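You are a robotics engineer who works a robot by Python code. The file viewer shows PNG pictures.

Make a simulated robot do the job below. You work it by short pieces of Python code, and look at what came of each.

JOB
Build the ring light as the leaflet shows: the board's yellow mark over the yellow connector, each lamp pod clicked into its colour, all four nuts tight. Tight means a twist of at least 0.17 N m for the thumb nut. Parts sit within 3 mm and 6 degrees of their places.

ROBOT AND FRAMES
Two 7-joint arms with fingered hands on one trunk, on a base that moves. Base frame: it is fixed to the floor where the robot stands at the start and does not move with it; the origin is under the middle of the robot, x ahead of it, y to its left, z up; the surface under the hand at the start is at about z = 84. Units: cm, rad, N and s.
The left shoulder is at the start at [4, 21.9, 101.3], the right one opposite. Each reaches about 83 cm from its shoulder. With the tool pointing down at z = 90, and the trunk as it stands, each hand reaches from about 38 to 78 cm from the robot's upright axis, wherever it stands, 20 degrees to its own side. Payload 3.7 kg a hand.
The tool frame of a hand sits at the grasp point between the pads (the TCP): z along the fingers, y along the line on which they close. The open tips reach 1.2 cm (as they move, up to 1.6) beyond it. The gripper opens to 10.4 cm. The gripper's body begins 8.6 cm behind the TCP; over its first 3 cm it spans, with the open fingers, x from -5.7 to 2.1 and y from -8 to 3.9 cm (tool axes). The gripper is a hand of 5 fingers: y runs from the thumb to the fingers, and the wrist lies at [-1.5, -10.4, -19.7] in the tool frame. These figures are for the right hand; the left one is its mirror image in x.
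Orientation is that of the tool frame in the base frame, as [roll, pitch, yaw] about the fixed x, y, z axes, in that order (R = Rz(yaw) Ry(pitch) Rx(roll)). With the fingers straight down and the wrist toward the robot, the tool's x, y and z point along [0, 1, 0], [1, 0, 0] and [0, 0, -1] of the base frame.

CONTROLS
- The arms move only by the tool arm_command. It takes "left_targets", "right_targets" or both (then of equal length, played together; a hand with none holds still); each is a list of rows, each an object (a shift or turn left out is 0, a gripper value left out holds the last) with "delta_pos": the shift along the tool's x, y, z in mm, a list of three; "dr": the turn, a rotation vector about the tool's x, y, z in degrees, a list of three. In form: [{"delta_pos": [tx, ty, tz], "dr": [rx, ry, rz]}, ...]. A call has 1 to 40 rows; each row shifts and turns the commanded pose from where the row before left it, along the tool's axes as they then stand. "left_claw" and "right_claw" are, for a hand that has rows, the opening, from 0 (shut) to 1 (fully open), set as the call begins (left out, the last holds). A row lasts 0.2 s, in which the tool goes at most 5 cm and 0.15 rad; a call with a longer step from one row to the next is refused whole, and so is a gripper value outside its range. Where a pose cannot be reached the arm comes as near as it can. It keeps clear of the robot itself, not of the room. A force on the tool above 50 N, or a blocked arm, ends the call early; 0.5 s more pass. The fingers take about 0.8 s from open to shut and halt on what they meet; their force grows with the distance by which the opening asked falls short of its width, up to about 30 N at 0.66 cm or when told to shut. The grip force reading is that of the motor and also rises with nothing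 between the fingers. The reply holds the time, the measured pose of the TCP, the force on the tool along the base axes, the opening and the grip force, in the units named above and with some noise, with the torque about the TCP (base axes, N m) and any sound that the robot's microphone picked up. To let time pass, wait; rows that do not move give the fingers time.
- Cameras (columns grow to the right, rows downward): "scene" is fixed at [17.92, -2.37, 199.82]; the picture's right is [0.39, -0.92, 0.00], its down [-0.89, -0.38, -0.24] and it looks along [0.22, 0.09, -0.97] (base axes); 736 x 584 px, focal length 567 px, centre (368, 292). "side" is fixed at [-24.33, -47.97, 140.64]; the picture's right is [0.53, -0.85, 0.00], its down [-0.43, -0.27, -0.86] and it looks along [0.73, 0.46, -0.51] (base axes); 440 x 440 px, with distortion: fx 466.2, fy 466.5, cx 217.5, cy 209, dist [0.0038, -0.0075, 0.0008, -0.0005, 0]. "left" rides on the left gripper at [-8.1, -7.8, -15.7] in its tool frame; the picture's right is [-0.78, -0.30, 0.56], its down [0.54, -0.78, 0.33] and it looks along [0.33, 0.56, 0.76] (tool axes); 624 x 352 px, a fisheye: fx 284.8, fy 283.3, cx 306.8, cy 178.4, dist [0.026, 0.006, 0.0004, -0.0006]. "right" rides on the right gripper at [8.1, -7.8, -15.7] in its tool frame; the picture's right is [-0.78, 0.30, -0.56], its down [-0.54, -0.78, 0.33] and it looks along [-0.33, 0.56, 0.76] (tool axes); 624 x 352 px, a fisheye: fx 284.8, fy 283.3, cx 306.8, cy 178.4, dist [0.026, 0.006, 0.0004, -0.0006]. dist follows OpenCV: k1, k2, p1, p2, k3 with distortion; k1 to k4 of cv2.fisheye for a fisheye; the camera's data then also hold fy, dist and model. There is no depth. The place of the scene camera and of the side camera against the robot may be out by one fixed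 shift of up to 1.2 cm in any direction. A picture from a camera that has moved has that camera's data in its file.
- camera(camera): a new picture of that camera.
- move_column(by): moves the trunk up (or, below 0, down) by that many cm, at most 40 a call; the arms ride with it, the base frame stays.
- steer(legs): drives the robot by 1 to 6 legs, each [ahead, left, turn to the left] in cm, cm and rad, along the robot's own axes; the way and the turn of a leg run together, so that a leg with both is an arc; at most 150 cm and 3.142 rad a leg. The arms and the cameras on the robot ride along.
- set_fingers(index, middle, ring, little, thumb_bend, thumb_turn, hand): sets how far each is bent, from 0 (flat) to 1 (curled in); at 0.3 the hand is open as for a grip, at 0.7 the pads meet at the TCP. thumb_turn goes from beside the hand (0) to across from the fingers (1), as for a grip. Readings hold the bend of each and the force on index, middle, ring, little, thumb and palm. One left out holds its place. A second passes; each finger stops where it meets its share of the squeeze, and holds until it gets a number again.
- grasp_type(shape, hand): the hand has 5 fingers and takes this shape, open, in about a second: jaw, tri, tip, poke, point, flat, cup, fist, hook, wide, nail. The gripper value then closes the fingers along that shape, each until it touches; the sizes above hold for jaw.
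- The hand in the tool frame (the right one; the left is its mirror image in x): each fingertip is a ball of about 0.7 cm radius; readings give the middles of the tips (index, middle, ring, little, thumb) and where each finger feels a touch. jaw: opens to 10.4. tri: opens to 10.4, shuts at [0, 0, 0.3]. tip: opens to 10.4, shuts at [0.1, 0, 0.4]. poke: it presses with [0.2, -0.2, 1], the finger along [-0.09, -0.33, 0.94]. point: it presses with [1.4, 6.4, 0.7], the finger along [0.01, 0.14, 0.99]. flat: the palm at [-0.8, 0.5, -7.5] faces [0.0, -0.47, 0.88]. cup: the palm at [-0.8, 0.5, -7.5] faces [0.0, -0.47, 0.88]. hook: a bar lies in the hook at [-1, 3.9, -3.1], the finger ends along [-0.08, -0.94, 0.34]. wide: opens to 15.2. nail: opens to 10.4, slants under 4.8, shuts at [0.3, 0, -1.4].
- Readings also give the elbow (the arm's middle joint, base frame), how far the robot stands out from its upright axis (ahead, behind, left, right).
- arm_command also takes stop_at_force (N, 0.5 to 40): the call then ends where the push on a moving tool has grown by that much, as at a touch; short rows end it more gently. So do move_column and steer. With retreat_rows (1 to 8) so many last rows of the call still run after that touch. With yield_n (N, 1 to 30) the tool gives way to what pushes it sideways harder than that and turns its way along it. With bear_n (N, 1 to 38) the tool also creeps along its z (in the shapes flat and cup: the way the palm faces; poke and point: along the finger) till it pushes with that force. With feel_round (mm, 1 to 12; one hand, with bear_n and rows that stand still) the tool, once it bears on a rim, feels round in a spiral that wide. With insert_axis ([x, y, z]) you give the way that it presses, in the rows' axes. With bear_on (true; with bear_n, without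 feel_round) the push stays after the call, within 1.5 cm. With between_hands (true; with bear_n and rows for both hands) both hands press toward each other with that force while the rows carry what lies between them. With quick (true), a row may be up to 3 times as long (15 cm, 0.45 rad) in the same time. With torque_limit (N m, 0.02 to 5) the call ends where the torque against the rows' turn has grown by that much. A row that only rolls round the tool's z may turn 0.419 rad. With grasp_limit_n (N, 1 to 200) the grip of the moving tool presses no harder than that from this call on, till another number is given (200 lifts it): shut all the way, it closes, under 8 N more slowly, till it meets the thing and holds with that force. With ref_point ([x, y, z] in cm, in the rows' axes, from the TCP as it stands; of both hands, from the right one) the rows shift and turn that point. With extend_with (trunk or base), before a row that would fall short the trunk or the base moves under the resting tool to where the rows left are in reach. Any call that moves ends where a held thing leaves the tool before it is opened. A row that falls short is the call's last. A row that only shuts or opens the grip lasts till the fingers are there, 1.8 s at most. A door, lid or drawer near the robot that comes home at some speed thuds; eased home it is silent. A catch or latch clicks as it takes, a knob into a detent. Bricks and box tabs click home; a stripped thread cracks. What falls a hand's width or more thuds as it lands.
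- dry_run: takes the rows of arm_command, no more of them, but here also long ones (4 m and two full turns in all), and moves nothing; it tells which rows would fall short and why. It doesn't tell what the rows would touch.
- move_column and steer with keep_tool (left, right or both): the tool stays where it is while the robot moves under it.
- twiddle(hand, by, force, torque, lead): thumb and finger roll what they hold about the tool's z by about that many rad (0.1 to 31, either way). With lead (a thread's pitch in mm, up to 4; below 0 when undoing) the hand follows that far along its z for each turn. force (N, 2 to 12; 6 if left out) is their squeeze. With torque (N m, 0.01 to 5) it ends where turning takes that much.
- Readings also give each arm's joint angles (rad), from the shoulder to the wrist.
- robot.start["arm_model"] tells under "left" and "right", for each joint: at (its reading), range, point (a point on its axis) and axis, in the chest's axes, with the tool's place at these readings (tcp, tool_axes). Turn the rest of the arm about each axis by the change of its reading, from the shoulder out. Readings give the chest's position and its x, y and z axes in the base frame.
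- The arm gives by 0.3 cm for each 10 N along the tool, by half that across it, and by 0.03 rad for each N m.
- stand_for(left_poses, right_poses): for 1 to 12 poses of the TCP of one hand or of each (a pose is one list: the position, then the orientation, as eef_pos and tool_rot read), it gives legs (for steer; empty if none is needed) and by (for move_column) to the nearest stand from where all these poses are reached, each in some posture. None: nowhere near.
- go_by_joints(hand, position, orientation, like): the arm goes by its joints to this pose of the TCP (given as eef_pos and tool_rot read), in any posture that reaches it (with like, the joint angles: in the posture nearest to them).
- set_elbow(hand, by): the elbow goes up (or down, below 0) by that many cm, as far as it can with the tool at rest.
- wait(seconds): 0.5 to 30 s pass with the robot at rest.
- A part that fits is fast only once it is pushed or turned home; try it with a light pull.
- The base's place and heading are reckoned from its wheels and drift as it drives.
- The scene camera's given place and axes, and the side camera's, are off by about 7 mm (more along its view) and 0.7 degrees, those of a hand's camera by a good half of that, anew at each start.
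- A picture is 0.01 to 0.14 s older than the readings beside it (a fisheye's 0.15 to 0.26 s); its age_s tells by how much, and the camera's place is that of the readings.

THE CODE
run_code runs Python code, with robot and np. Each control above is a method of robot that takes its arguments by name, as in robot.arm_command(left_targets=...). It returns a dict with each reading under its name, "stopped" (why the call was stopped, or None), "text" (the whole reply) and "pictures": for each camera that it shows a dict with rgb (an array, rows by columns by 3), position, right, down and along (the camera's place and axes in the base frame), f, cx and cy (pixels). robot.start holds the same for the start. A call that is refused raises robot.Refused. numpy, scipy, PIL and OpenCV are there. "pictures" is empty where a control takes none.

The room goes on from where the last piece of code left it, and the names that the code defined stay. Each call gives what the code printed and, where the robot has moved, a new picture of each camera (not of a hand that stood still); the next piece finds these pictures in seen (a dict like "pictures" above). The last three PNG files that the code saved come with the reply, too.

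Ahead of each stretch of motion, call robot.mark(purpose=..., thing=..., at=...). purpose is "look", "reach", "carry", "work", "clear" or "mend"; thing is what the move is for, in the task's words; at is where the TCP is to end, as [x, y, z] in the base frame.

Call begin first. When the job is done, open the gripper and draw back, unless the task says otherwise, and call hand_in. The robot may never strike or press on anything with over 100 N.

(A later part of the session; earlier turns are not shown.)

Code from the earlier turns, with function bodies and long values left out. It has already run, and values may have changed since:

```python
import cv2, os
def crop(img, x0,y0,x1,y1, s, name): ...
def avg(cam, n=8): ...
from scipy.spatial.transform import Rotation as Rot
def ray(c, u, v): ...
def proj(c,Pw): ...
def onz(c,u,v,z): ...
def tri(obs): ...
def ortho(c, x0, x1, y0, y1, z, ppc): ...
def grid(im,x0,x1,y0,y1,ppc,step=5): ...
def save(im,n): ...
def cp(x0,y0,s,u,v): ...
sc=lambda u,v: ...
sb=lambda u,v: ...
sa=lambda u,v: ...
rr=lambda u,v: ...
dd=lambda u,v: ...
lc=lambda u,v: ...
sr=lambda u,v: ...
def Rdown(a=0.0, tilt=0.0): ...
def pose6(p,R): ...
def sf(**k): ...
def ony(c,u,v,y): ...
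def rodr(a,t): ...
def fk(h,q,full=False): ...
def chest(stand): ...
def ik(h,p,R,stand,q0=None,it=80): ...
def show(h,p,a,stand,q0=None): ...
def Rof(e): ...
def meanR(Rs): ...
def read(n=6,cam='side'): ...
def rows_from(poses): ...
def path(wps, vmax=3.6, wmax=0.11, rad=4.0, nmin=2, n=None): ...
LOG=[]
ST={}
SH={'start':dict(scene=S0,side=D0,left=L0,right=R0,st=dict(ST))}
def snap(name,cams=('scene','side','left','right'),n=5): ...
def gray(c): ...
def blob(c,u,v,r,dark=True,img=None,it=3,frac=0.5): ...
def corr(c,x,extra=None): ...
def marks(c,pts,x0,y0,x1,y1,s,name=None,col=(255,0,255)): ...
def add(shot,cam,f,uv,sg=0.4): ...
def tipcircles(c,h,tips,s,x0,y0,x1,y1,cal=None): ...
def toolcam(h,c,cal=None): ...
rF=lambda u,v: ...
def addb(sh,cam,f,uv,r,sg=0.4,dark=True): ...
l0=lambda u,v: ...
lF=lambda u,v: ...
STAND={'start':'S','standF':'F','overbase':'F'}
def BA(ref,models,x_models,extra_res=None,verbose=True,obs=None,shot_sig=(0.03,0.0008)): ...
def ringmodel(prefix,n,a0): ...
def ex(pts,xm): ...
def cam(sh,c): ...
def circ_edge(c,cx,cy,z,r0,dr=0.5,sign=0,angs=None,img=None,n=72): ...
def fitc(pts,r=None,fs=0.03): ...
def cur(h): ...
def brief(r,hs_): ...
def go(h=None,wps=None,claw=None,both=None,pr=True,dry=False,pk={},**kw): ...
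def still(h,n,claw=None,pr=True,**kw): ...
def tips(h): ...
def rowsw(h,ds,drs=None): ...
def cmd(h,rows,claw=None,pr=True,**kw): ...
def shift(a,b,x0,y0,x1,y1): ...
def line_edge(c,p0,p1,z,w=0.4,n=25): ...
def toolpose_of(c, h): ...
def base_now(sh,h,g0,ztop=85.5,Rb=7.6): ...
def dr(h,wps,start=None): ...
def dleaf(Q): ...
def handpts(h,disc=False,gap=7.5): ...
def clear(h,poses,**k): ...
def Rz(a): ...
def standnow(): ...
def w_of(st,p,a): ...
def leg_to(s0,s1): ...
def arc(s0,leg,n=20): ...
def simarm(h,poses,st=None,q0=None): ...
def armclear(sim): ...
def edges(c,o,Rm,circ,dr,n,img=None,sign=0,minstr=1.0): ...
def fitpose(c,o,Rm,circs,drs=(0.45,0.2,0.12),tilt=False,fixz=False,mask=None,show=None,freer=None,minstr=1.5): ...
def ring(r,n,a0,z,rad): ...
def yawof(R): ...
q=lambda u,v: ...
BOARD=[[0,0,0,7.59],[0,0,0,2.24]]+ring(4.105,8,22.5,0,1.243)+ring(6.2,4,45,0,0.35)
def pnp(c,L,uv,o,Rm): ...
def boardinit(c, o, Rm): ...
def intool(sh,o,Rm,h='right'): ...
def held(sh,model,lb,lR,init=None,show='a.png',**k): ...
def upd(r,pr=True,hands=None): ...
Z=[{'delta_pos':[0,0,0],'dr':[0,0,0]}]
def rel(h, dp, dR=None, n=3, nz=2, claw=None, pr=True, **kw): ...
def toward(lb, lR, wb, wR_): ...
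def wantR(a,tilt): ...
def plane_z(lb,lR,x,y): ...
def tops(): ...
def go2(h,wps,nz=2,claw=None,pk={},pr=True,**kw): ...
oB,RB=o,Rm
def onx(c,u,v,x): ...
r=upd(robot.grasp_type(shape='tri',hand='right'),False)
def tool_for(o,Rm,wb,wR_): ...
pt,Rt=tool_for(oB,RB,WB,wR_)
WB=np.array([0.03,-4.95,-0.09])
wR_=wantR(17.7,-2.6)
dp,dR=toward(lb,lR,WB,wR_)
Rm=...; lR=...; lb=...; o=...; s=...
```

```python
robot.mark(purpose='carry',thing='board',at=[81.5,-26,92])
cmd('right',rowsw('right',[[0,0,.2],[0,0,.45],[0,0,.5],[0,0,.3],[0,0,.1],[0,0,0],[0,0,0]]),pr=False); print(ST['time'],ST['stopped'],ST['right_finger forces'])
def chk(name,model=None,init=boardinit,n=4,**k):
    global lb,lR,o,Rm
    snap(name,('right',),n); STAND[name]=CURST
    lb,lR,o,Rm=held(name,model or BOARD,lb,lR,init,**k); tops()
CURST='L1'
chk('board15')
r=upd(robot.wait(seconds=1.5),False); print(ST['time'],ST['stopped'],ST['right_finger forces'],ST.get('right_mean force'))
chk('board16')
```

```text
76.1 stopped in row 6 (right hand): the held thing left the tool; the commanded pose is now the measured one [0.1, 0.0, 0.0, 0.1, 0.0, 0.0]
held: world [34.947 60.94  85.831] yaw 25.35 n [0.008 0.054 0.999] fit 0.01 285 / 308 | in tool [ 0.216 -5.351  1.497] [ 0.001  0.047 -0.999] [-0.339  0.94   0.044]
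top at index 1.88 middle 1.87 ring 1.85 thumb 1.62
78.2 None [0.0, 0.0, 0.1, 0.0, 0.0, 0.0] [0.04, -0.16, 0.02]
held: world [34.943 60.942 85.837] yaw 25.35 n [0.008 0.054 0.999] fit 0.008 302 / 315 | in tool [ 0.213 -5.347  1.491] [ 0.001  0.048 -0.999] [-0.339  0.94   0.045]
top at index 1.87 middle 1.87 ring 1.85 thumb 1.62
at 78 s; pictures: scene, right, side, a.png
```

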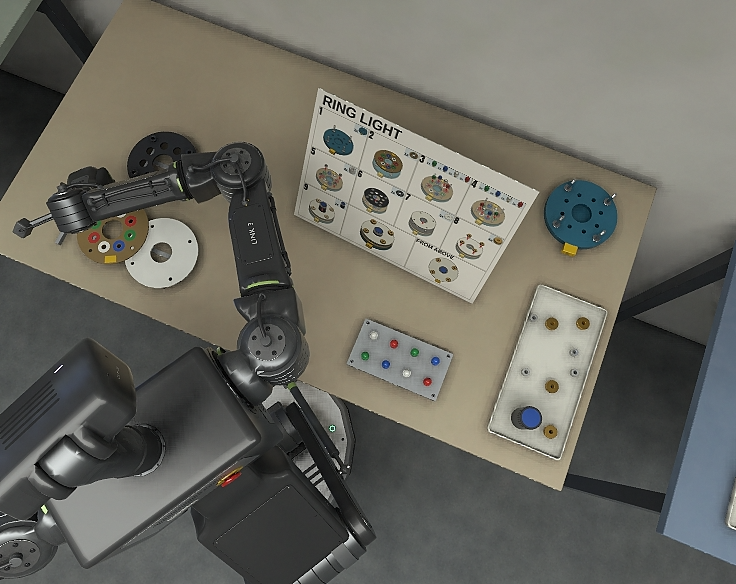

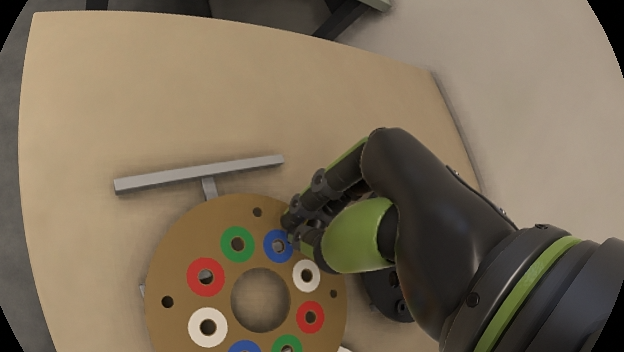

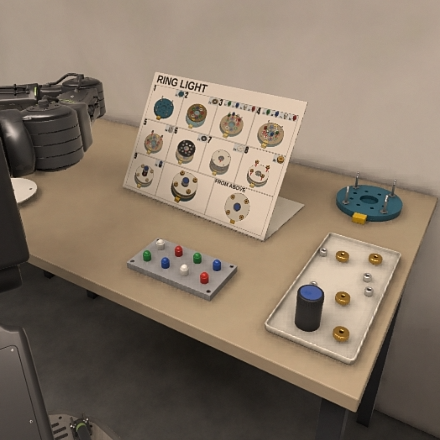

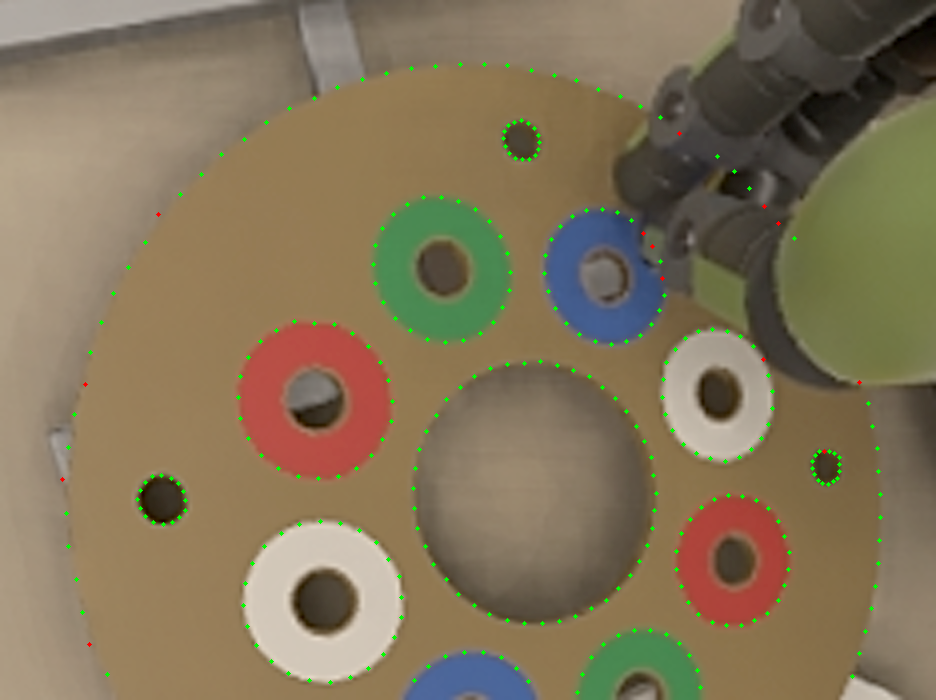

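```python
for e in LOG[-4:]:
    print(e['text']); print('------')
```

```text
time: 72.8
left_eef_pos: [1.8, 68.88, 121.99]
left_tool_rot: [-3.139, -0.001, 2.602]
left_wrist_force: [-0.5, 0.0, 0.4]
left_mean force: [-0.52, -0.1, -0.36]
left_ft_torque: [-0.02, 0.02, 0.03]
left_finger_gap: 10.35
left_grip_force: 0.1
left_shape: jaw
left_bend: [0.3, 0.3, 0.3, 0.3, 0.3, 0.97]
left_finger forces: [0.1, 0.0, 0.0, 0.0, 0.0, 0.0]
left_fingertips: [[-0.58, 5.85, 0.24], [1.12, 5.91, 0.39], [2.8, 6.01, 0.03], [4.3, 5.71, -1.96], [0.02, -5.89, 0.21]]
left_joint angles: [2.279, 0.96, -1.347, 1.826, 1.677, -1.827, 0.883]
left_elbow: [-28.51, 61.6, 123.87]
right_eef_pos: [38.86, 64.43, 85.5]
right_tool_rot: [3.137, 0.033, 2.362]
right_wrist_force: [-0.9, -0.1, -0.4]
right_mean force: [0.18, 0.23, 0.11]
right_ft_torque: [-0.03, -0.02, 0.01]
right_finger_gap: 6.52
right_grip_force: 0.0
right_shape: tri
right_bend: [0.45, 0.45, 0.95, 0.96, 0.45, 0.99]
right_finger forces: [0.1, 0.0, 0.0, 0.0, 0.0, 0.0]
right_fingertips: [[0.78, 3.91, 0.41], [-0.86, 3.98, 0.38], [-2.47, -0.86, -5.47], [-3.7, -0.74, -6.13], [0.06, -3.95, 0.25]]
right_joint angles: [1.435, 0.466, -1.567, 1.674, 0.792, -1.485, 1.48]
right_elbow: [48.44, 32.19, 106.82]
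right joints allow a turn about the tool's z of: [1.92, -2.618]
trunk travel left (down, up): [-34.4, 12.7]
robot x, y, heading: [1.99, 21.65, 1.026]
stands out: [62.6, 37.6, 54.0, 40.3]
chest position: [2.12, 21.85, 110.83]
chest axes: [[0.5162, 0.8565, -0.0019], [-0.8565, 0.5162, -0.0009], [0.0002, 0.0021, 1.0]]
------
time: 74.5
left_eef_pos: [1.8, 68.89, 121.99]
left_tool_rot: [-3.139, -0.001, 2.602]
left_wrist_force: [0.2, 0.2, -0.1]
left_mean force: [0.24, 0.13, -0.01]
left_ft_torque: [0.02, 0.01, -0.01]
left_finger_gap: 10.35
left_grip_force: 0.1
left_shape: jaw
left_bend: [0.3, 0.3, 0.3, 0.3, 0.3, 0.97]
left_finger forces: [0.1, 0.0, 0.0, 0.0, 0.0, 0.0]
left_fingertips: [[-0.58, 5.85, 0.24], [1.12, 5.91, 0.39], [2.8, 6.01, 0.03], [4.3, 5.71, -1.96], [0.02, -5.89, 0.21]]
left_joint angles: [2.279, 0.962, -1.347, 1.826, 1.677, -1.829, 0.883]
left_elbow: [-28.12, 61.9, 124.13]
right_eef_pos: [38.65, 64.52, 85.69]
right_tool_rot: [3.137, 0.033, 2.362]
right_wrist_force: [0.0, 0.5, 0.2]
right_mean force: [0.12, 0.32, 0.0]
right_ft_torque: [-0.01, -0.04, 0.01]
right_finger_gap: 4.68
right_grip_force: 12.3
right_shape: tri
right_bend: [0.53, 0.53, 0.99, 1.0, 0.51, 1.0]
right_finger forces: [5.8, 5.8, 0.0, 0.1, 11.6, 0.0]
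right_fingertips: [[0.95, 2.96, 0.44], [-0.85, 2.99, 0.37], [-2.52, -0.79, -6.22], [-3.66, -0.76, -6.72], [-0.06, -3.26, 0.31]]
right_touch: [[0.82, 2.49, 0.37], [-0.78, 2.5, 0.35], -, -, [0.13, -2.83, 0.29]]
right_joint angles: [1.438, 0.461, -1.564, 1.674, 0.794, -1.492, 1.482]
right_elbow: [48.62, 32.44, 107.04]
right joints allow a turn about the tool's z of: [1.92, -2.618]
trunk travel left (down, up): [-34.4, 12.7]
robot x, y, heading: [1.99, 21.65, 1.026]
stands out: [62.0, 37.6, 54.0, 40.2]
chest position: [2.12, 21.85, 110.83]
chest axes: [[0.5162, 0.8565, -0.002], [-0.8565, 0.5162, -0.0009], [0.0003, 0.0021, 1.0]]
------
time: 76.1
left_eef_pos: [1.8, 68.88, 121.99]
left_tool_rot: [-3.139, -0.001, 2.602]
left_wrist_force: [0.3, 0.4, 0.0]
left_ft_torque: [-0.01, -0.02, -0.01]
left_finger_gap: 10.35
left_grip_force: 0.1
left_shape: jaw
left_bend: [0.3, 0.3, 0.3, 0.3, 0.3, 0.97]
left_finger forces: [0.0, 0.0, 0.1, 0.0, 0.1, 0.0]
left_fingertips: [[-0.58, 5.85, 0.24], [1.12, 5.91, 0.39], [2.8, 6.01, 0.03], [4.3, 5.71, -1.96], [0.02, -5.89, 0.21]]
left_joint angles: [2.279, 0.962, -1.347, 1.826, 1.677, -1.827, 0.883]
left_elbow: [-28.12, 61.9, 124.13]
right_eef_pos: [38.68, 64.44, 87.26]
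right_tool_rot: [3.138, 0.034, 2.362]
right_wrist_force: [0.0, -0.5, 0.6]
right_ft_torque: [-0.01, 0.0, -0.02]
right_finger_gap: 1.99
right_grip_force: 0.0
right_shape: tri
right_bend: [0.62, 0.62, 0.95, 0.96, 0.62, 1.0]
right_finger forces: [0.1, 0.0, 0.0, 0.1, 0.0, 0.0]
right_fingertips: [[0.89, 1.7, 0.37], [-0.82, 1.69, 0.41], [-2.45, -0.7, -5.65], [-3.52, -0.85, -6.17], [-0.01, -1.81, 0.29]]
right_joint angles: [1.461, 0.466, -1.543, 1.688, 0.819, -1.518, 1.468]
right_elbow: [48.66, 32.21, 107.56]
right joints allow a turn about the tool's z of: [1.92, -2.618]
trunk travel left (down, up): [-34.6, 12.6]
robot x, y, heading: [1.99, 21.65, 1.026]
stands out: [61.0, 37.6, 54.0, 40.4]
chest position: [2.12, 21.85, 110.83]
chest axes: [[0.5162, 0.8565, -0.0019], [-0.8565, 0.5162, -0.0009], [0.0002, 0.0021, 1.0]]
stopped in row 6 (right hand): the held thing left the tool; the commanded pose is now the measured one
------
time: 78.2
left_eef_pos: [1.8, 68.88, 121.99]
left_tool_rot: [-3.139, -0.001, 2.602]
left_wrist_force: [-0.1, -0.2, -0.3]
left_mean force: [0.03, 0.01, 0.08]
left_ft_torque: [-0.01, -0.01, 0.0]
left_finger_gap: 10.35
left_grip_force: 0.0
left_shape: jaw
left_bend: [0.3, 0.3, 0.3, 0.3, 0.3, 0.97]
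left_finger forces: [0.0, 0.0, 0.0, 0.1, 0.1, 0.0]
left_fingertips: [[-0.58, 5.85, 0.24], [1.12, 5.91, 0.39], [2.8, 6.01, 0.03], [4.3, 5.71, -1.96], [0.02, -5.89, 0.21]]
left_joint angles: [2.279, 0.962, -1.347, 1.826, 1.677, -1.827, 0.883]
left_elbow: [-28.12, 61.9, 124.13]
right_eef_pos: [38.67, 64.44, 87.25]
right_tool_rot: [3.136, 0.034, 2.36]
right_wrist_force: [-0.7, 0.2, 0.1]
right_mean force: [0.04, -0.16, 0.02]
right_ft_torque: [0.0, 0.02, 0.0]
right_finger_gap: 0.0
right_grip_force: 11.5
right_shape: tri
right_bend: [0.71, 0.71, 1.0, 1.0, 0.7, 1.0]
right_finger forces: [0.0, 0.0, 0.1, 0.0, 0.0, 0.0]
right_fingertips: [[0.75, 0.27, 0.37], [-0.9, 0.13, 0.35], [-2.45, -0.56, -6.39], [-3.6, -0.74, -6.87], [-0.06, -0.44, 0.21]]
right_joint angles: [1.461, 0.466, -1.543, 1.688, 0.819, -1.518, 1.468]
right_elbow: [48.66, 32.21, 107.56]
trunk travel left (down, up): [-34.6, 12.6]
robot x, y, heading: [1.99, 21.65, 1.026]
stands out: [59.8, 37.6, 54.0, 40.4]
chest position: [2.11, 21.85, 110.83]
chest axes: [[0.5162, 0.8565, -0.0019], [-0.8565, 0.5162, -0.0009], [0.0002, 0.0021, 1.0]]
------
at 78 s; pictures: none, as the robot has not moved
```

```python
robot.mark(purpose='mend',thing='board',at=[38.5,64.3,85.7])
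WB=np.array([0.03,-4.97,-0.02]); wR_=wantR(19.7,-2.2)
dp,dR=toward(lb,lR,WB,wR_); print(dp,Rot.from_matrix(dR).as_rotvec(degrees=True))
ps_=path([(np.zeros(3),np.eye(3)),(dp,dR)],n=4)
cmd('right',Z*2+rows_from(ps_)+Z*2,claw=0.62,grasp_limit_n=200,stop_at_force=4,pr=False); print(ST['stopped'],ST['right_finger_gap'])
lb,lR=WB,wR_; chk('board17')
dp,dR=toward(lb,lR,WB,wR_); print(dp)
if np.abs(dp).max()<0.25:
    cmd('right',[{'delta_pos':[float(v) for v in dp*10],'dr':[0,0,0]}]+Z*3,claw=0.475)
    chk('board18')
```

```text
[ 0.171 -0.377  1.558] [ 0.543 -0.056  0.135]
None 6.44
held: world [34.841 60.885 85.716] yaw 25.43 n [0.006 0.053 0.999] fit 0.009 266 / 292 | in tool [ 0.017 -4.952 -0.062] [ 0.004  0.035 -0.999] [-0.338  0.94   0.032]
top at index 0.21 middle 0.20 ring 0.18 thumb 0.02
[-0.019  0.018 -0.057]
t 82.8 stopped: None
   right_eef_pos: [38.2, 64.33, 85.8]
   right_tool_rot: [-3.137, 0.029, 2.361]
   right_wrist_force: [0.4, 0.2, 1.0]
   right_mean force: [0.18, 0.08, 0.43]
   right_ft_torque: [0.0, 0.05, -0.04]
   right_finger_gap: 4.92
   right_grip_force: 1.1
   right_finger forces: [1.1, 0.8, 0.1, 0.0, 1.8, 0.1]
   right_fingertips: [[0.88, 3.1, 0.33], [-0.84, 3.12, 0.41], [-2.5, -0.71, -6.03], [-3.57, -0.66, -6.61], [-0.01, -3.46, 0.35]]
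   right_touch: [[0.95, 2.51, 0.4], [-0.78, 2.43, 0.4], -, -, [0.14, -2.74, 0.25]]
   right_joint angles: [1.433, 0.463, -1.552, 1.684, 0.799, -1.506, 1.482]
   right_elbow: [48.71, 31.96, 106.83]
  >> right joints allow a turn about the tool's z of: [1.92, -2.618]
held: world [34.783 60.912 85.628] yaw 25.30 n [0.008 0.055 0.998] fit 0.009 268 / 292 | in tool [ 0.085 -5.019  0.044] [ 0.003  0.039 -0.999] [-0.342  0.939  0.035]
top at index 0.34 middle 0.33 ring 0.31 thumb 0.13
at 83 s; pictures: scene, right, side, a.png
```

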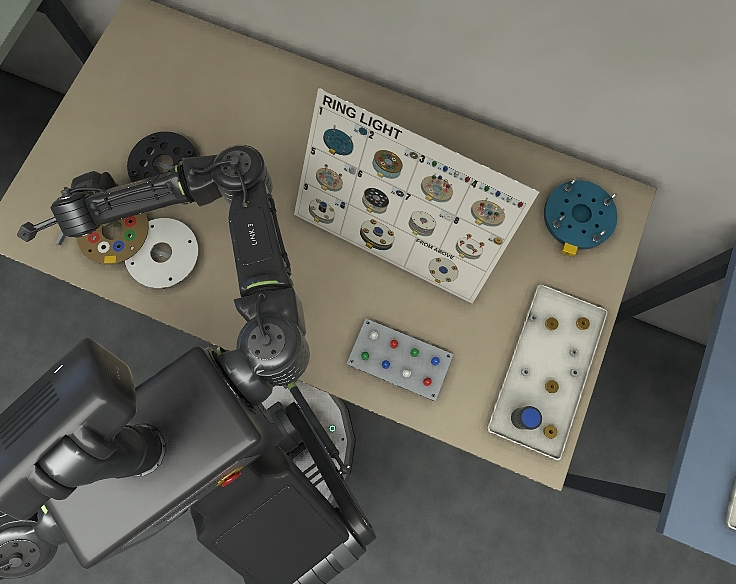

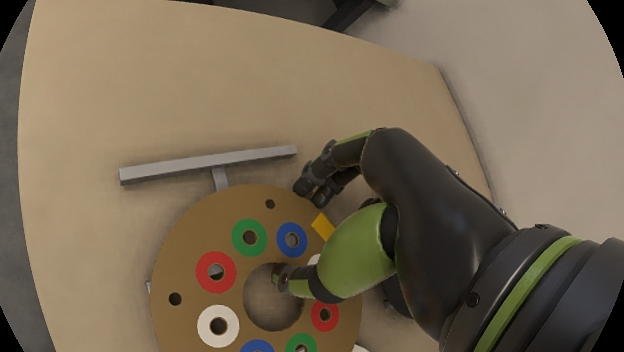

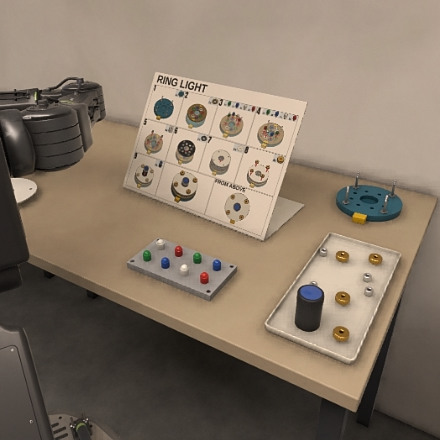

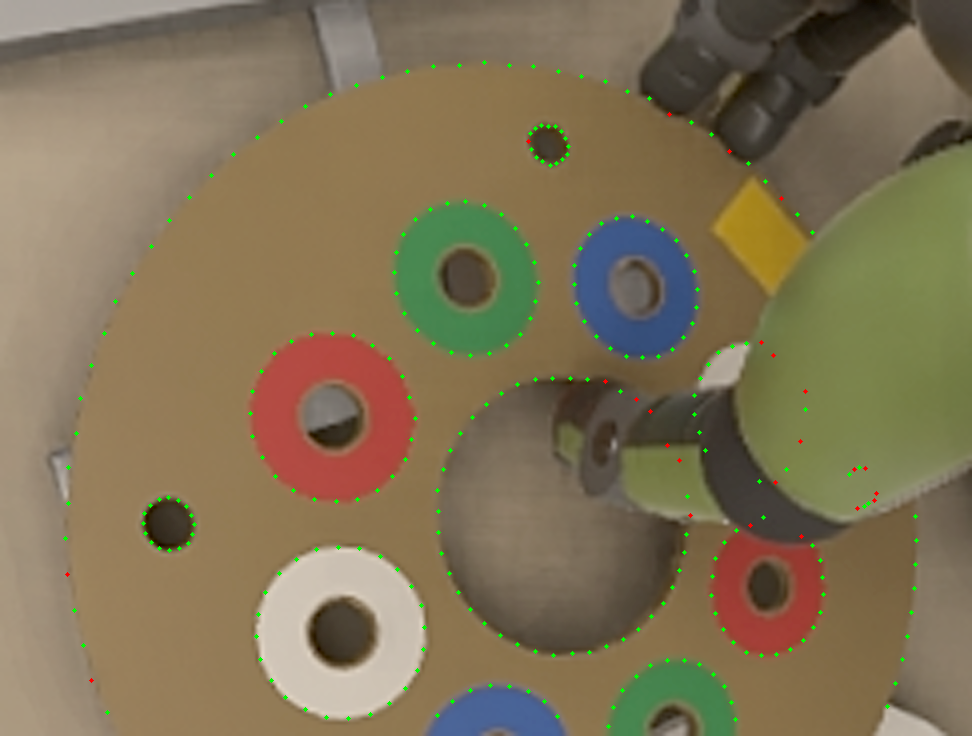

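```python
import inspect
print(BOARD)
print(lb,lR)
r=robot.camera(camera='right'); 
from PIL import Image
im=r['pictures']['right']['rgb']; Image.fromarray(cv2.resize(im,None,fx=2,fy=2,interpolation=cv2.INTER_CUBIC)).save('r.png')
r=robot.camera(camera='scene'); im=r['pictures']['scene']['rgb']; Image.fromarray(cv2.resize(im,None,fx=2,fy=2,interpolation=cv2.INTER_CUBIC)).save('s.png')
r=robot.camera(camera='side'); im=r['pictures']['side']['rgb']; Image.fromarray(cv2.resize(im,None,fx=2,fy=2,interpolation=cv2.INTER_CUBIC)).save('d.png')
```

```text
[[0, 0, 0, 7.59], [0, 0, 0, 2.24], [np.float64(3.7925254809588322), np.float64(1.5709154898586937), 0, 1.243], [np.float64(1.570915489858694), np.float64(3.7925254809588322), 0, 1.243], [np.float64(-1.5709154898586934), np.float64(3.7925254809588322), 0, 1.243], [np.float64(-3.7925254809588322), np.float64(1.5709154898586941), 0, 1.243], [np.float64(-3.792525480958833), np.float64(-1.5709154898586932), 0, 1.243], [np.float64(-1.5709154898586926), np.float64(-3.792525480958833), 0, 1.243], [np.float64(1.5709154898586946), np.float64(-3.792525480958832), 0, 1.243], [np.float64(3.792525480958833), np.float64(-1.5709154898586928), 0, 1.243], [np.float64(4.384062043356595), np.float64(4.384062043356594), 0, 0.35], [np.float64(-4.384062043356594), np.float64(4.384062043356595), 0, 0.35], [np.float64(-4.384062043356596), np.float64(-4.384062043356594), 0, 0.35], [np.float64(4.384062043356594), np.float64(-4.384062043356596), 0, 0.35]]
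[ 0.085 -5.019  0.044] [[-0.342  0.94   0.003]
 [ 0.939  0.341  0.039]
 [ 0.035  0.016 -0.999]]
at 83 s; pictures: r.png, s.png, d.png
```

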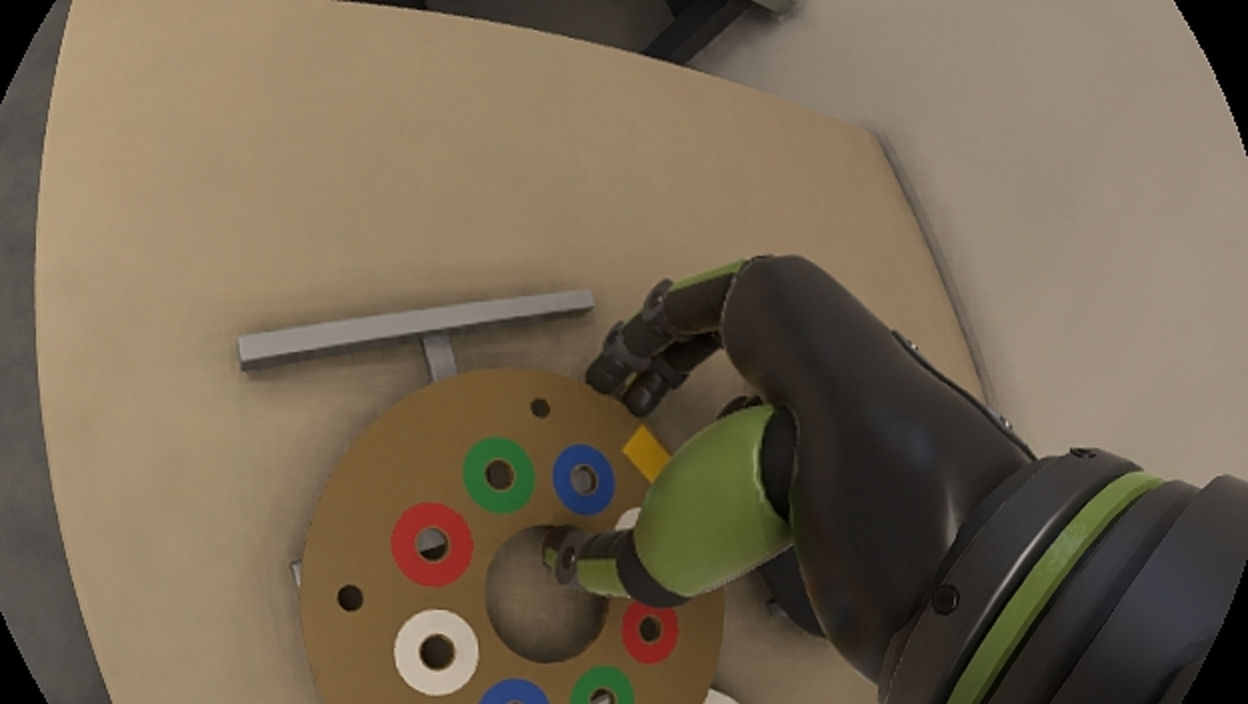

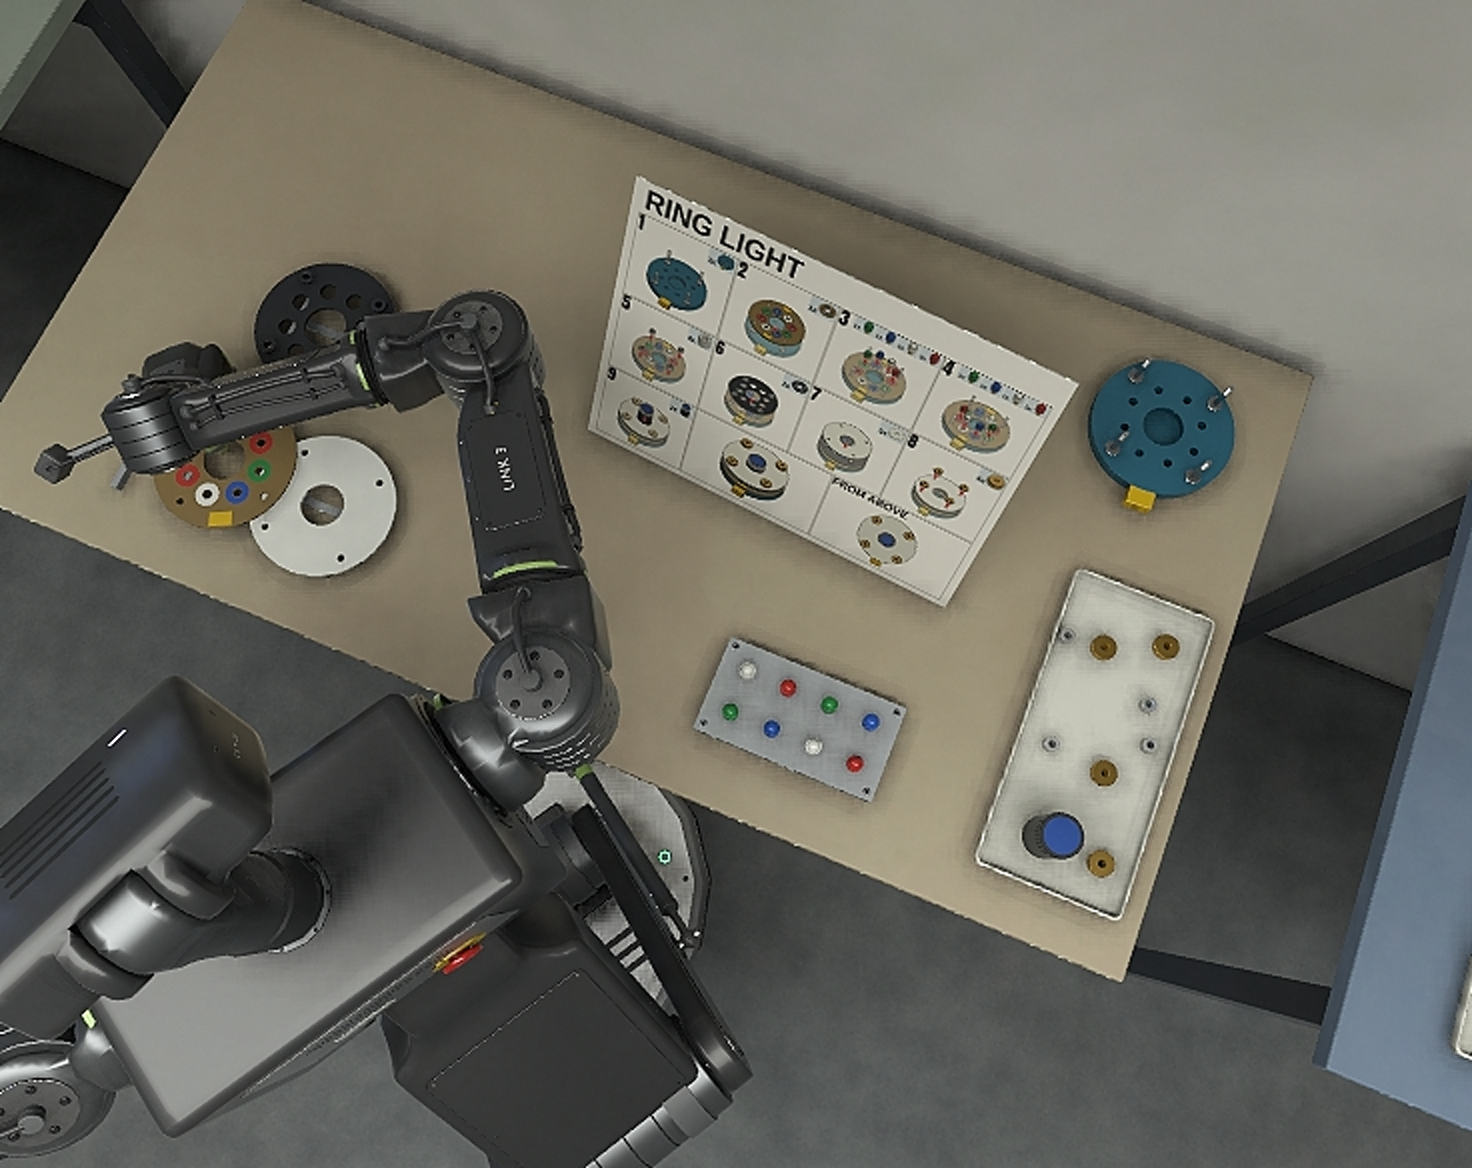

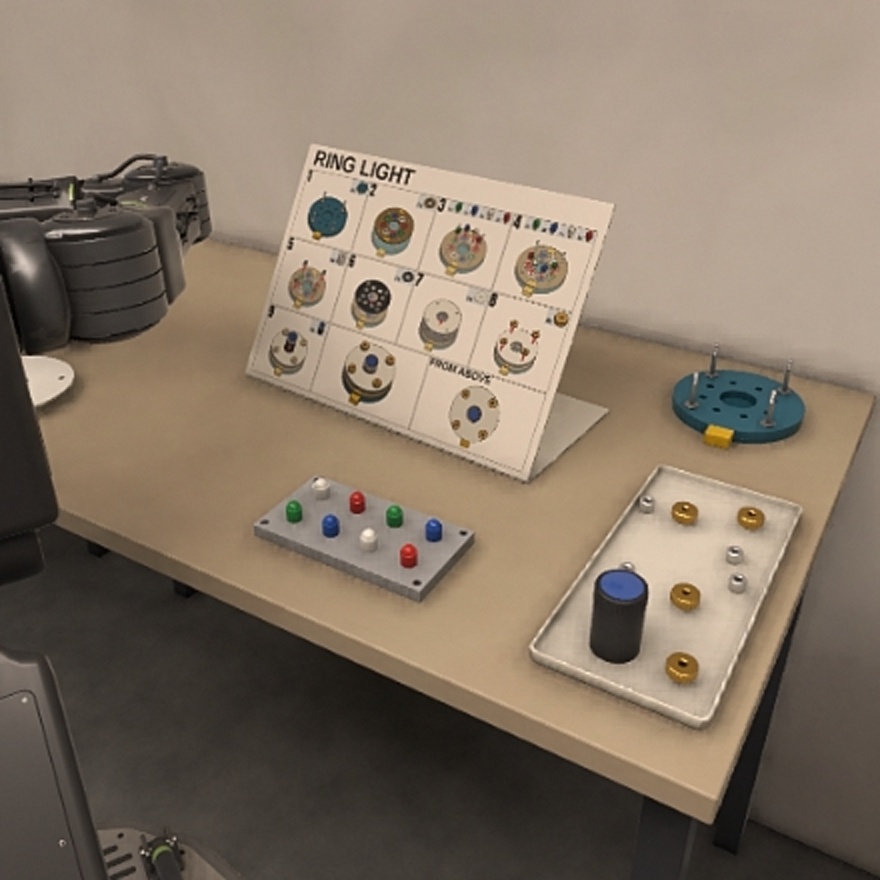

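```python
lb0,lR0=lb.copy(),lR.copy()
def tryfit(sh,yaws):
    best=None
    for a in yaws:
        try:
            import io,contextlib
            with contextlib.redirect_stdout(io.StringIO()) as f:
                c=cam(sh,'right'); pc,Rc=toolpose_of(SH[sh]['right'],'right'); R_=wantR(a,0); o_,Rm_=pc+Rc@np.array([0,-5.0,0.1]),Rc@R_
                (o_,Rm_,e),n=boardinit(c,o_,Rm_)
                o_,Rm_,info=fitpose(c,o_,Rm_,BOARD,tilt=True)
            if best is None or info['inl']>best[0]: best=(info['inl'],a,info['med'],*intool(sh,o_,Rm_),o_,Rm_)
        except Exception as ex: pass
    return best
for sh in ['board4','board8','board9','board10','board13','board14','board15','board16','board17','board18']:
    b=tryfit(sh,[-20,-10,0,10,20,30])
    if b is None: print(sh,'none'); continue
    l,R_=b[3],b[4]
    print(sh,SH[sh]['st']['time'],b[:3],l,R_[:,2],'top idx %.2f mid %.2f ring %.2f thumb %.2f'%tuple(plane_z(l,R_,*xy) for xy in [(0.6,2.5),(-1.1,2.5),(-2.6,2.1),(0,-2.8)]),'world',b[5],'yaw %.1f'%yawof(b[6]))
ims=[SH[s]['right']['rgb'][120:352,120:460] for s in ['board9','board10','board14','board15']]
im=np.vstack([np.hstack(ims[:2]),np.hstack(ims[2:])]); save(np.clip(255*(cv2.resize(im,None,fx=2.2,fy=2.2,interpolation=cv2.INTER_CUBIC)/255.)**0.7,0,255).astype(np.uint8),'a.png')
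```

```text
board4 51.2 (268, 0, 0.009) [ 0.186 -4.793 -0.911] [ 0.042 -0.073 -0.996] top idx -1.43 mid -1.50 ring -1.54 thumb -1.07 world [34.71  67.437 86.384] yaw -2.7
board8 58.4 (261, -10, 0.01) [ 0.139 -4.845 -0.028] [-0.005  0.028 -1.   ] top idx 0.18 mid 0.19 ring 0.18 thumb 0.03 world [36.299 67.759 85.73 ] yaw 6.6
board9 60.6 (260, -20, 0.011) [ 0.097 -5.038  0.038] [-0.002  0.029 -1.   ] top idx 0.26 mid 0.26 ring 0.25 thumb 0.10 world [36.094 67.661 85.581] yaw 7.6
board10 62.3 (260, -20, 0.01) [ 0.067 -5.064  0.073] [-0.033  0.019 -0.999] top idx 0.20 mid 0.26 ring 0.30 thumb 0.12 world [35.984 67.694 88.396] yaw 7.9
board13 72.8 (253, -10, 0.01) [ 0.172 -5.061 -0.283] [ 0.001  0.046 -0.999] top idx 0.06 mid 0.06 ring 0.04 thumb -0.18 world [35.209 61.034 85.732] yaw 27.4
board14 74.5 (258, -10, 0.01) [ 0.082 -5.017 -0.116] [-0.     0.045 -0.999] top idx 0.22 mid 0.22 ring 0.20 thumb -0.02 world [35.101 61.127 85.801] yaw 27.0
board15 76.1 (285, -10, 0.01) [ 0.216 -5.351  1.497] [ 0.001  0.047 -0.999] top idx 1.87 mid 1.87 ring 1.85 thumb 1.62 world [34.947 60.94  85.831] yaw 25.3
board16 78.2 (302, -10, 0.008) [ 0.213 -5.347  1.491] [ 0.001  0.048 -0.999] top idx 1.87 mid 1.87 ring 1.85 thumb 1.61 world [34.943 60.942 85.837] yaw 25.4
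board17 80.9 (266, -10, 0.009) [ 0.017 -4.952 -0.062] [ 0.004  0.035 -0.999] top idx 0.20 mid 0.20 ring 0.18 thumb 0.01 world [34.841 60.885 85.716] yaw 25.4
board18 82.8 (268, -10, 0.009) [ 0.085 -5.019  0.044] [ 0.003  0.039 -0.999] top idx 0.34 mid 0.33 ring 0.31 thumb 0.13 world [34.783 60.912 85.628] yaw 25.3
at 83 s; pictures: a.png
```

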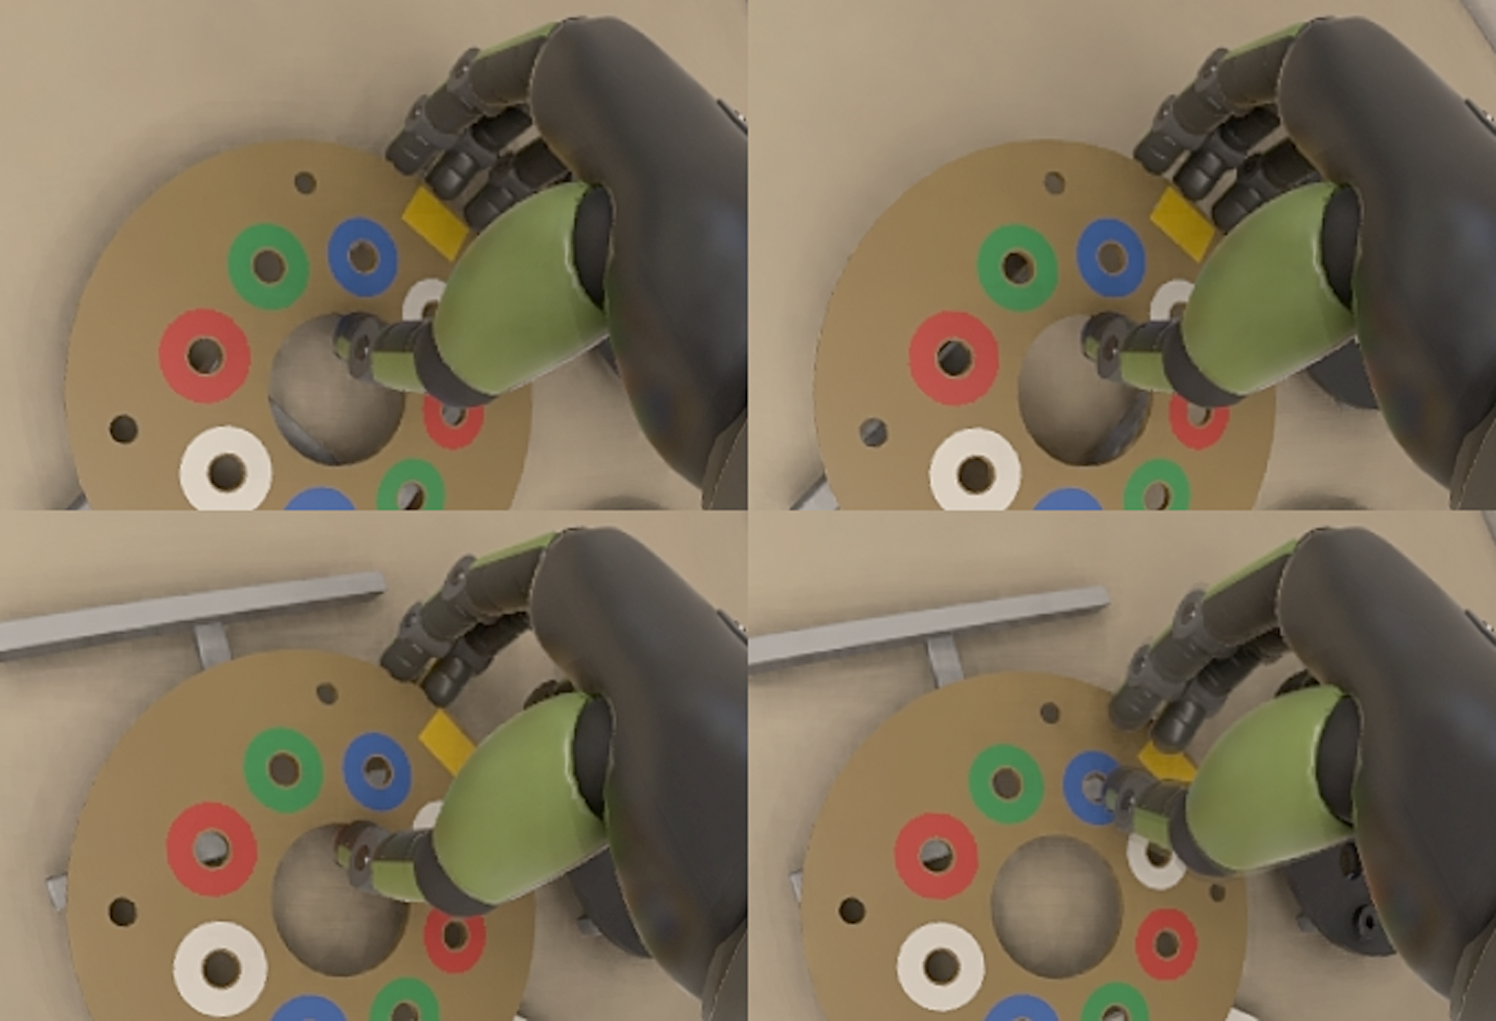

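```python
lb,lR=lb0.copy(),lR0.copy()
for t in (5.1,-5.1): print(t,wantR(20,t)[:,2],wantR(20,t)[:,0],wantR(-20,t)[:,0])
print(lR[:,0],lR[:,2])
```

```text
5.1 [ 0.    -0.089 -0.996] [-0.342  0.936 -0.084] [ 0.342  0.936 -0.084]
-5.1 [ 0.     0.089 -0.996] [-0.342  0.936  0.084] [0.342 0.936 0.084]
[-0.342  0.939  0.035] [ 0.003  0.039 -0.999]
at 83 s; pictures: none, as the robot has not moved
```

```python
wR=wantR(20,-5.1); wb=np.array([0.03,-5.0,-0.42])
print('want tops',[round(plane_z(wb,wR,*xy),2) for xy in [(0.85,2.5),(-0.85,2.5),(0,-2.8)]])
dp,dR=toward(lb,lR,wb,wR); print(dp,Rot.from_matrix(dR).as_rotvec(degrees=True))
p,R=cur('right')
robot.mark(purpose='mend',thing='board',at=[float(v) for v in p+R@dp])
r=cmd('right',Z*1+rows_from(path([(np.zeros(3),np.eye(3)),(dp,dR)],n=3))+Z*3,claw=0.54)
chk('board19')
```

```text
want tops [np.float64(0.25), np.float64(0.25), np.float64(-0.22)]
[ 0.057 -0.004  0.211] [-2.889 -0.144 -0.037]
t 84.8 stopped: None
   right_eef_pos: [38.35, 64.43, 85.59]
   right_tool_rot: [3.098, 0.039, 2.36]
   right_wrist_force: [0.5, -0.5, -1.1]
   right_mean force: [-0.3, -0.4, -0.09]
   right_ft_torque: [-0.02, -0.04, 0.01]
   right_finger_gap: 5.61
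   right_grip_force: 0.0
   right_finger forces: [0.0, 0.1, 0.0, 0.1, 0.1, 0.0]
   right_fingertips: [[0.9, 3.47, 0.41], [-0.95, 3.59, 0.38], [-2.42, -0.66, -5.43], [-3.58, -0.8, -6.22], [0.03, -3.65, 0.25]]
   right_joint angles: [1.426, 0.459, -1.571, 1.714, 0.738, -1.517, 1.52]
   right_elbow: [48.7, 32.29, 106.38]
  >> right joints allow a turn about the tool's z of: [1.92, -2.793]
held: world [34.793 61.023 85.763] yaw 25.45 n [0.008 0.054 0.999] fit 0.01 259 / 287 | in tool [-0.003 -4.979 -0.371] [-0.005  0.089 -0.996] [-0.337  0.938  0.086]
top at index 0.31 middle 0.31 ring 0.28 thumb -0.17
at 85 s; pictures: scene, right, side, a.png
```

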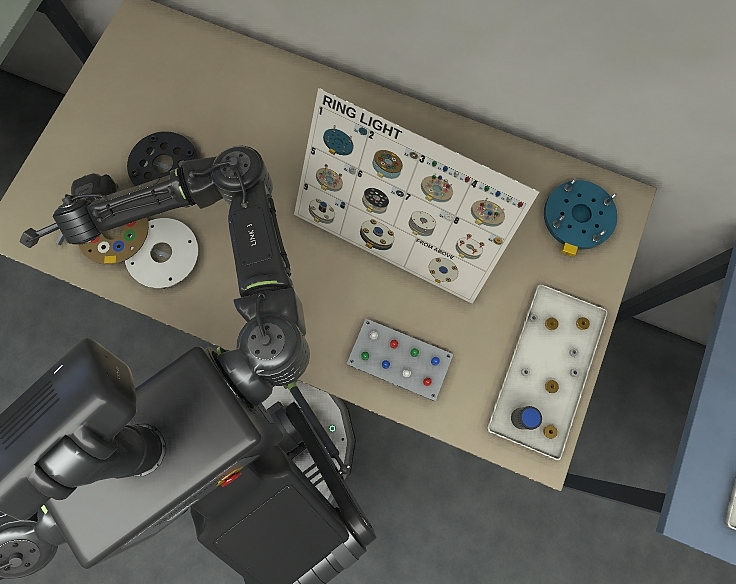

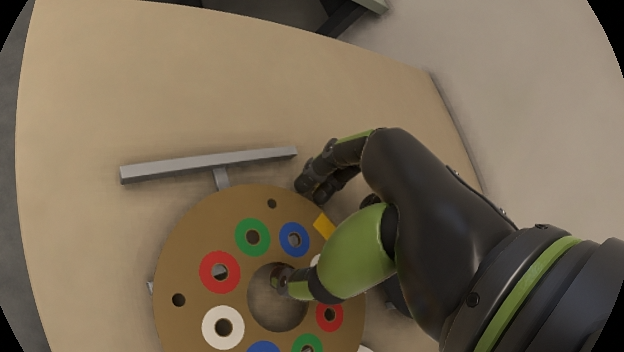

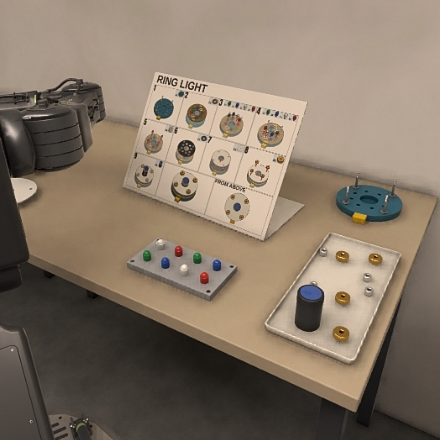

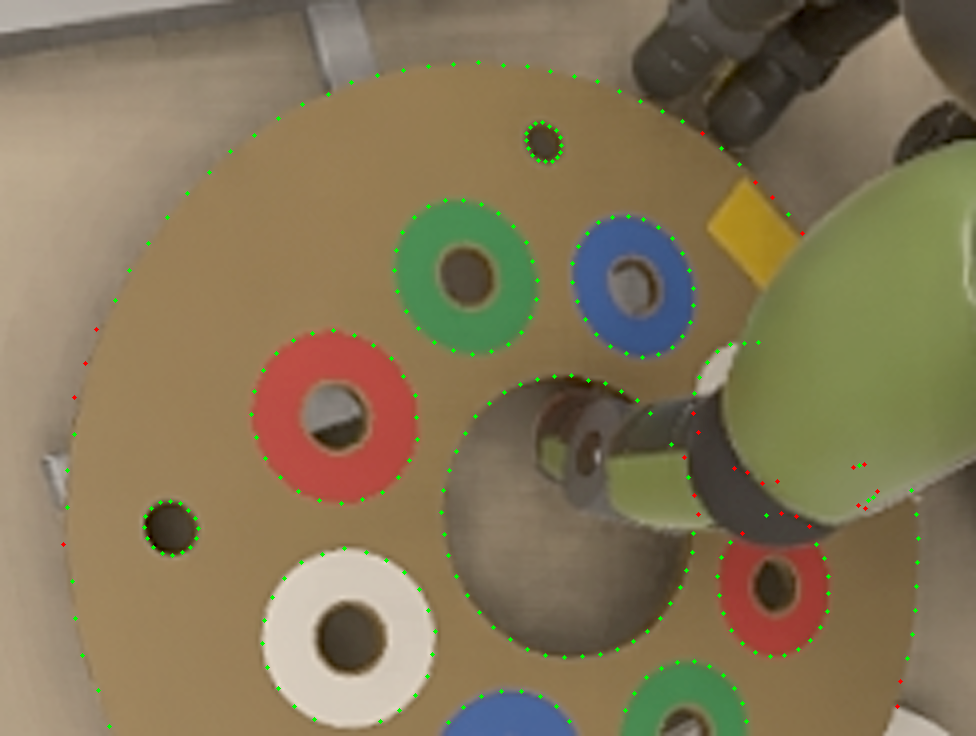

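```python
p,R=cur('right')
robot.mark(purpose='mend',thing='board',at=[float(p[0]),float(p[1]),float(p[2]+0.4)])
r=still('right',4,claw=0.463)
snap('board20',('right',),1); STAND['board20']=CURST
r=cmd('right',rowsw('right',[[0,0,0.1],[0,0,0.15],[0,0,0.15]])+Z*3)
snap('board21',('right',),1); STAND['board21']=CURST
r=upd(robot.wait(seconds=1.5),False); brief(r,['right'])
snap('board22',('right',),1); STAND['board22']=CURST
for s in ['board20','board21','board22']:
    lb,lR,o,Rm=held(s,BOARD,lb,lR,boardinit); tops()
```

```text
t 86.3 stopped: None
   right_eef_pos: [38.37, 64.46, 85.55]
   right_tool_rot: [3.094, 0.037, 2.36]
   right_wrist_force: [0.1, 0.0, 0.4]
   right_mean force: [-0.05, 0.31, 0.16]
   right_ft_torque: [0.03, -0.02, -0.02]
   right_finger_gap: 4.87
   right_grip_force: 1.0
   right_finger forces: [1.1, 1.1, 0.0, 0.0, 2.3, 0.0]
   right_fingertips: [[0.88, 3.06, 0.38], [-0.79, 3.11, 0.41], [-2.44, -0.6, -6.09], [-3.62, -0.69, -6.69], [0.0, -3.33, 0.3]]
   right_touch: [[0.95, 2.58, 0.4], [-0.78, 2.45, 0.43], -, -, [0.12, -2.57, 0.05]]
   right_joint angles: [1.426, 0.459, -1.571, 1.712, 0.737, -1.515, 1.518]
   right_elbow: [48.7, 32.29, 106.38]
  >> right joints allow a turn about the tool's z of: [1.92, -2.793]
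t 88.0 stopped: None
   right_eef_pos: [38.26, 64.37, 85.84]
   right_tool_rot: [3.094, 0.037, 2.36]
   right_wrist_force: [0.0, -0.6, -1.5]
   right_mean force: [-0.06, -0.19, -0.7]
   right_ft_torque: [0.03, -0.02, 0.0]
   right_finger_gap: 4.88
   right_grip_force: 4.1
   right_finger forces: [1.0, 1.0, 0.0, 0.0, 2.3, 0.1]
   right_fingertips: [[1.01, 3.15, 0.47], [-0.87, 3.1, 0.35], [-2.4, -0.61, -5.87], [-3.59, -0.78, -6.58], [0.0, -3.33, 0.3]]
   right_touch: [[0.88, 2.6, 0.47], [-0.83, 2.47, 0.22], -, -, [0.11, -2.79, 0.15]]
   right_joint angles: [1.431, 0.461, -1.567, 1.717, 0.742, -1.522, 1.517]
   right_elbow: [48.53, 32.03, 106.82]
  >> right joints allow a turn about the tool's z of: [1.92, -2.793]
t 89.5 stopped: None
   right_eef_pos: [38.26, 64.38, 85.84]
   right_tool_rot: [3.094, 0.037, 2.36]
   right_wrist_force: [0.1, 0.3, -1.9]
   right_mean force: [0.1, -0.02, -0.84]
   right_ft_torque: [-0.02, -0.03, -0.02]
   right_finger_gap: 4.86
   right_grip_force: 1.4
   right_finger forces: [0.7, 0.8, 0.0, 0.0, 1.7, 0.1]
   right_fingertips: [[0.89, 3.05, 0.44], [-0.87, 3.1, 0.35], [-2.52, -0.74, -5.77], [-3.68, -0.84, -6.38], [-0.01, -3.38, 0.26]]
   right_touch: [[0.94, 2.49, 0.42], [-0.74, 2.6, 0.38], -, -, [0.01, -2.72, 0.28]]
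   right_joint angles: [1.431, 0.461, -1.567, 1.717, 0.742, -1.522, 1.517]
   right_elbow: [48.53, 32.03, 106.82]
held: world [34.743 61.102 85.766] yaw 25.15 n [0.005 0.053 0.999] fit 0.011 252 / 296 | in tool [ 0.078 -4.991 -0.416] [-0.004  0.087 -0.996] [-0.342  0.936  0.083]
top at index 0.25 middle 0.25 ring 0.21 thumb -0.22
held: world [34.697 60.977 85.977] yaw 24.77 n [-0.027  0.051  0.998] fit 0.011 256 / 295 | in tool [ 0.108 -4.955 -0.276] [ 0.019  0.064 -0.998] [-0.349  0.936  0.053]
top at index 0.22 middle 0.18 ring 0.13 thumb -0.13
held: world [34.672 60.905 85.897] yaw 25.07 n [-0.016  0.032  0.999] fit 0.01 255 / 291 | in tool [ 0.077 -5.024 -0.199] [-0.002  0.059 -0.998] [-0.344  0.937  0.056]
top at index 0.25 middle 0.25 ring 0.23 thumb -0.06
at 90 s; pictures: scene, right, side, a.png
```

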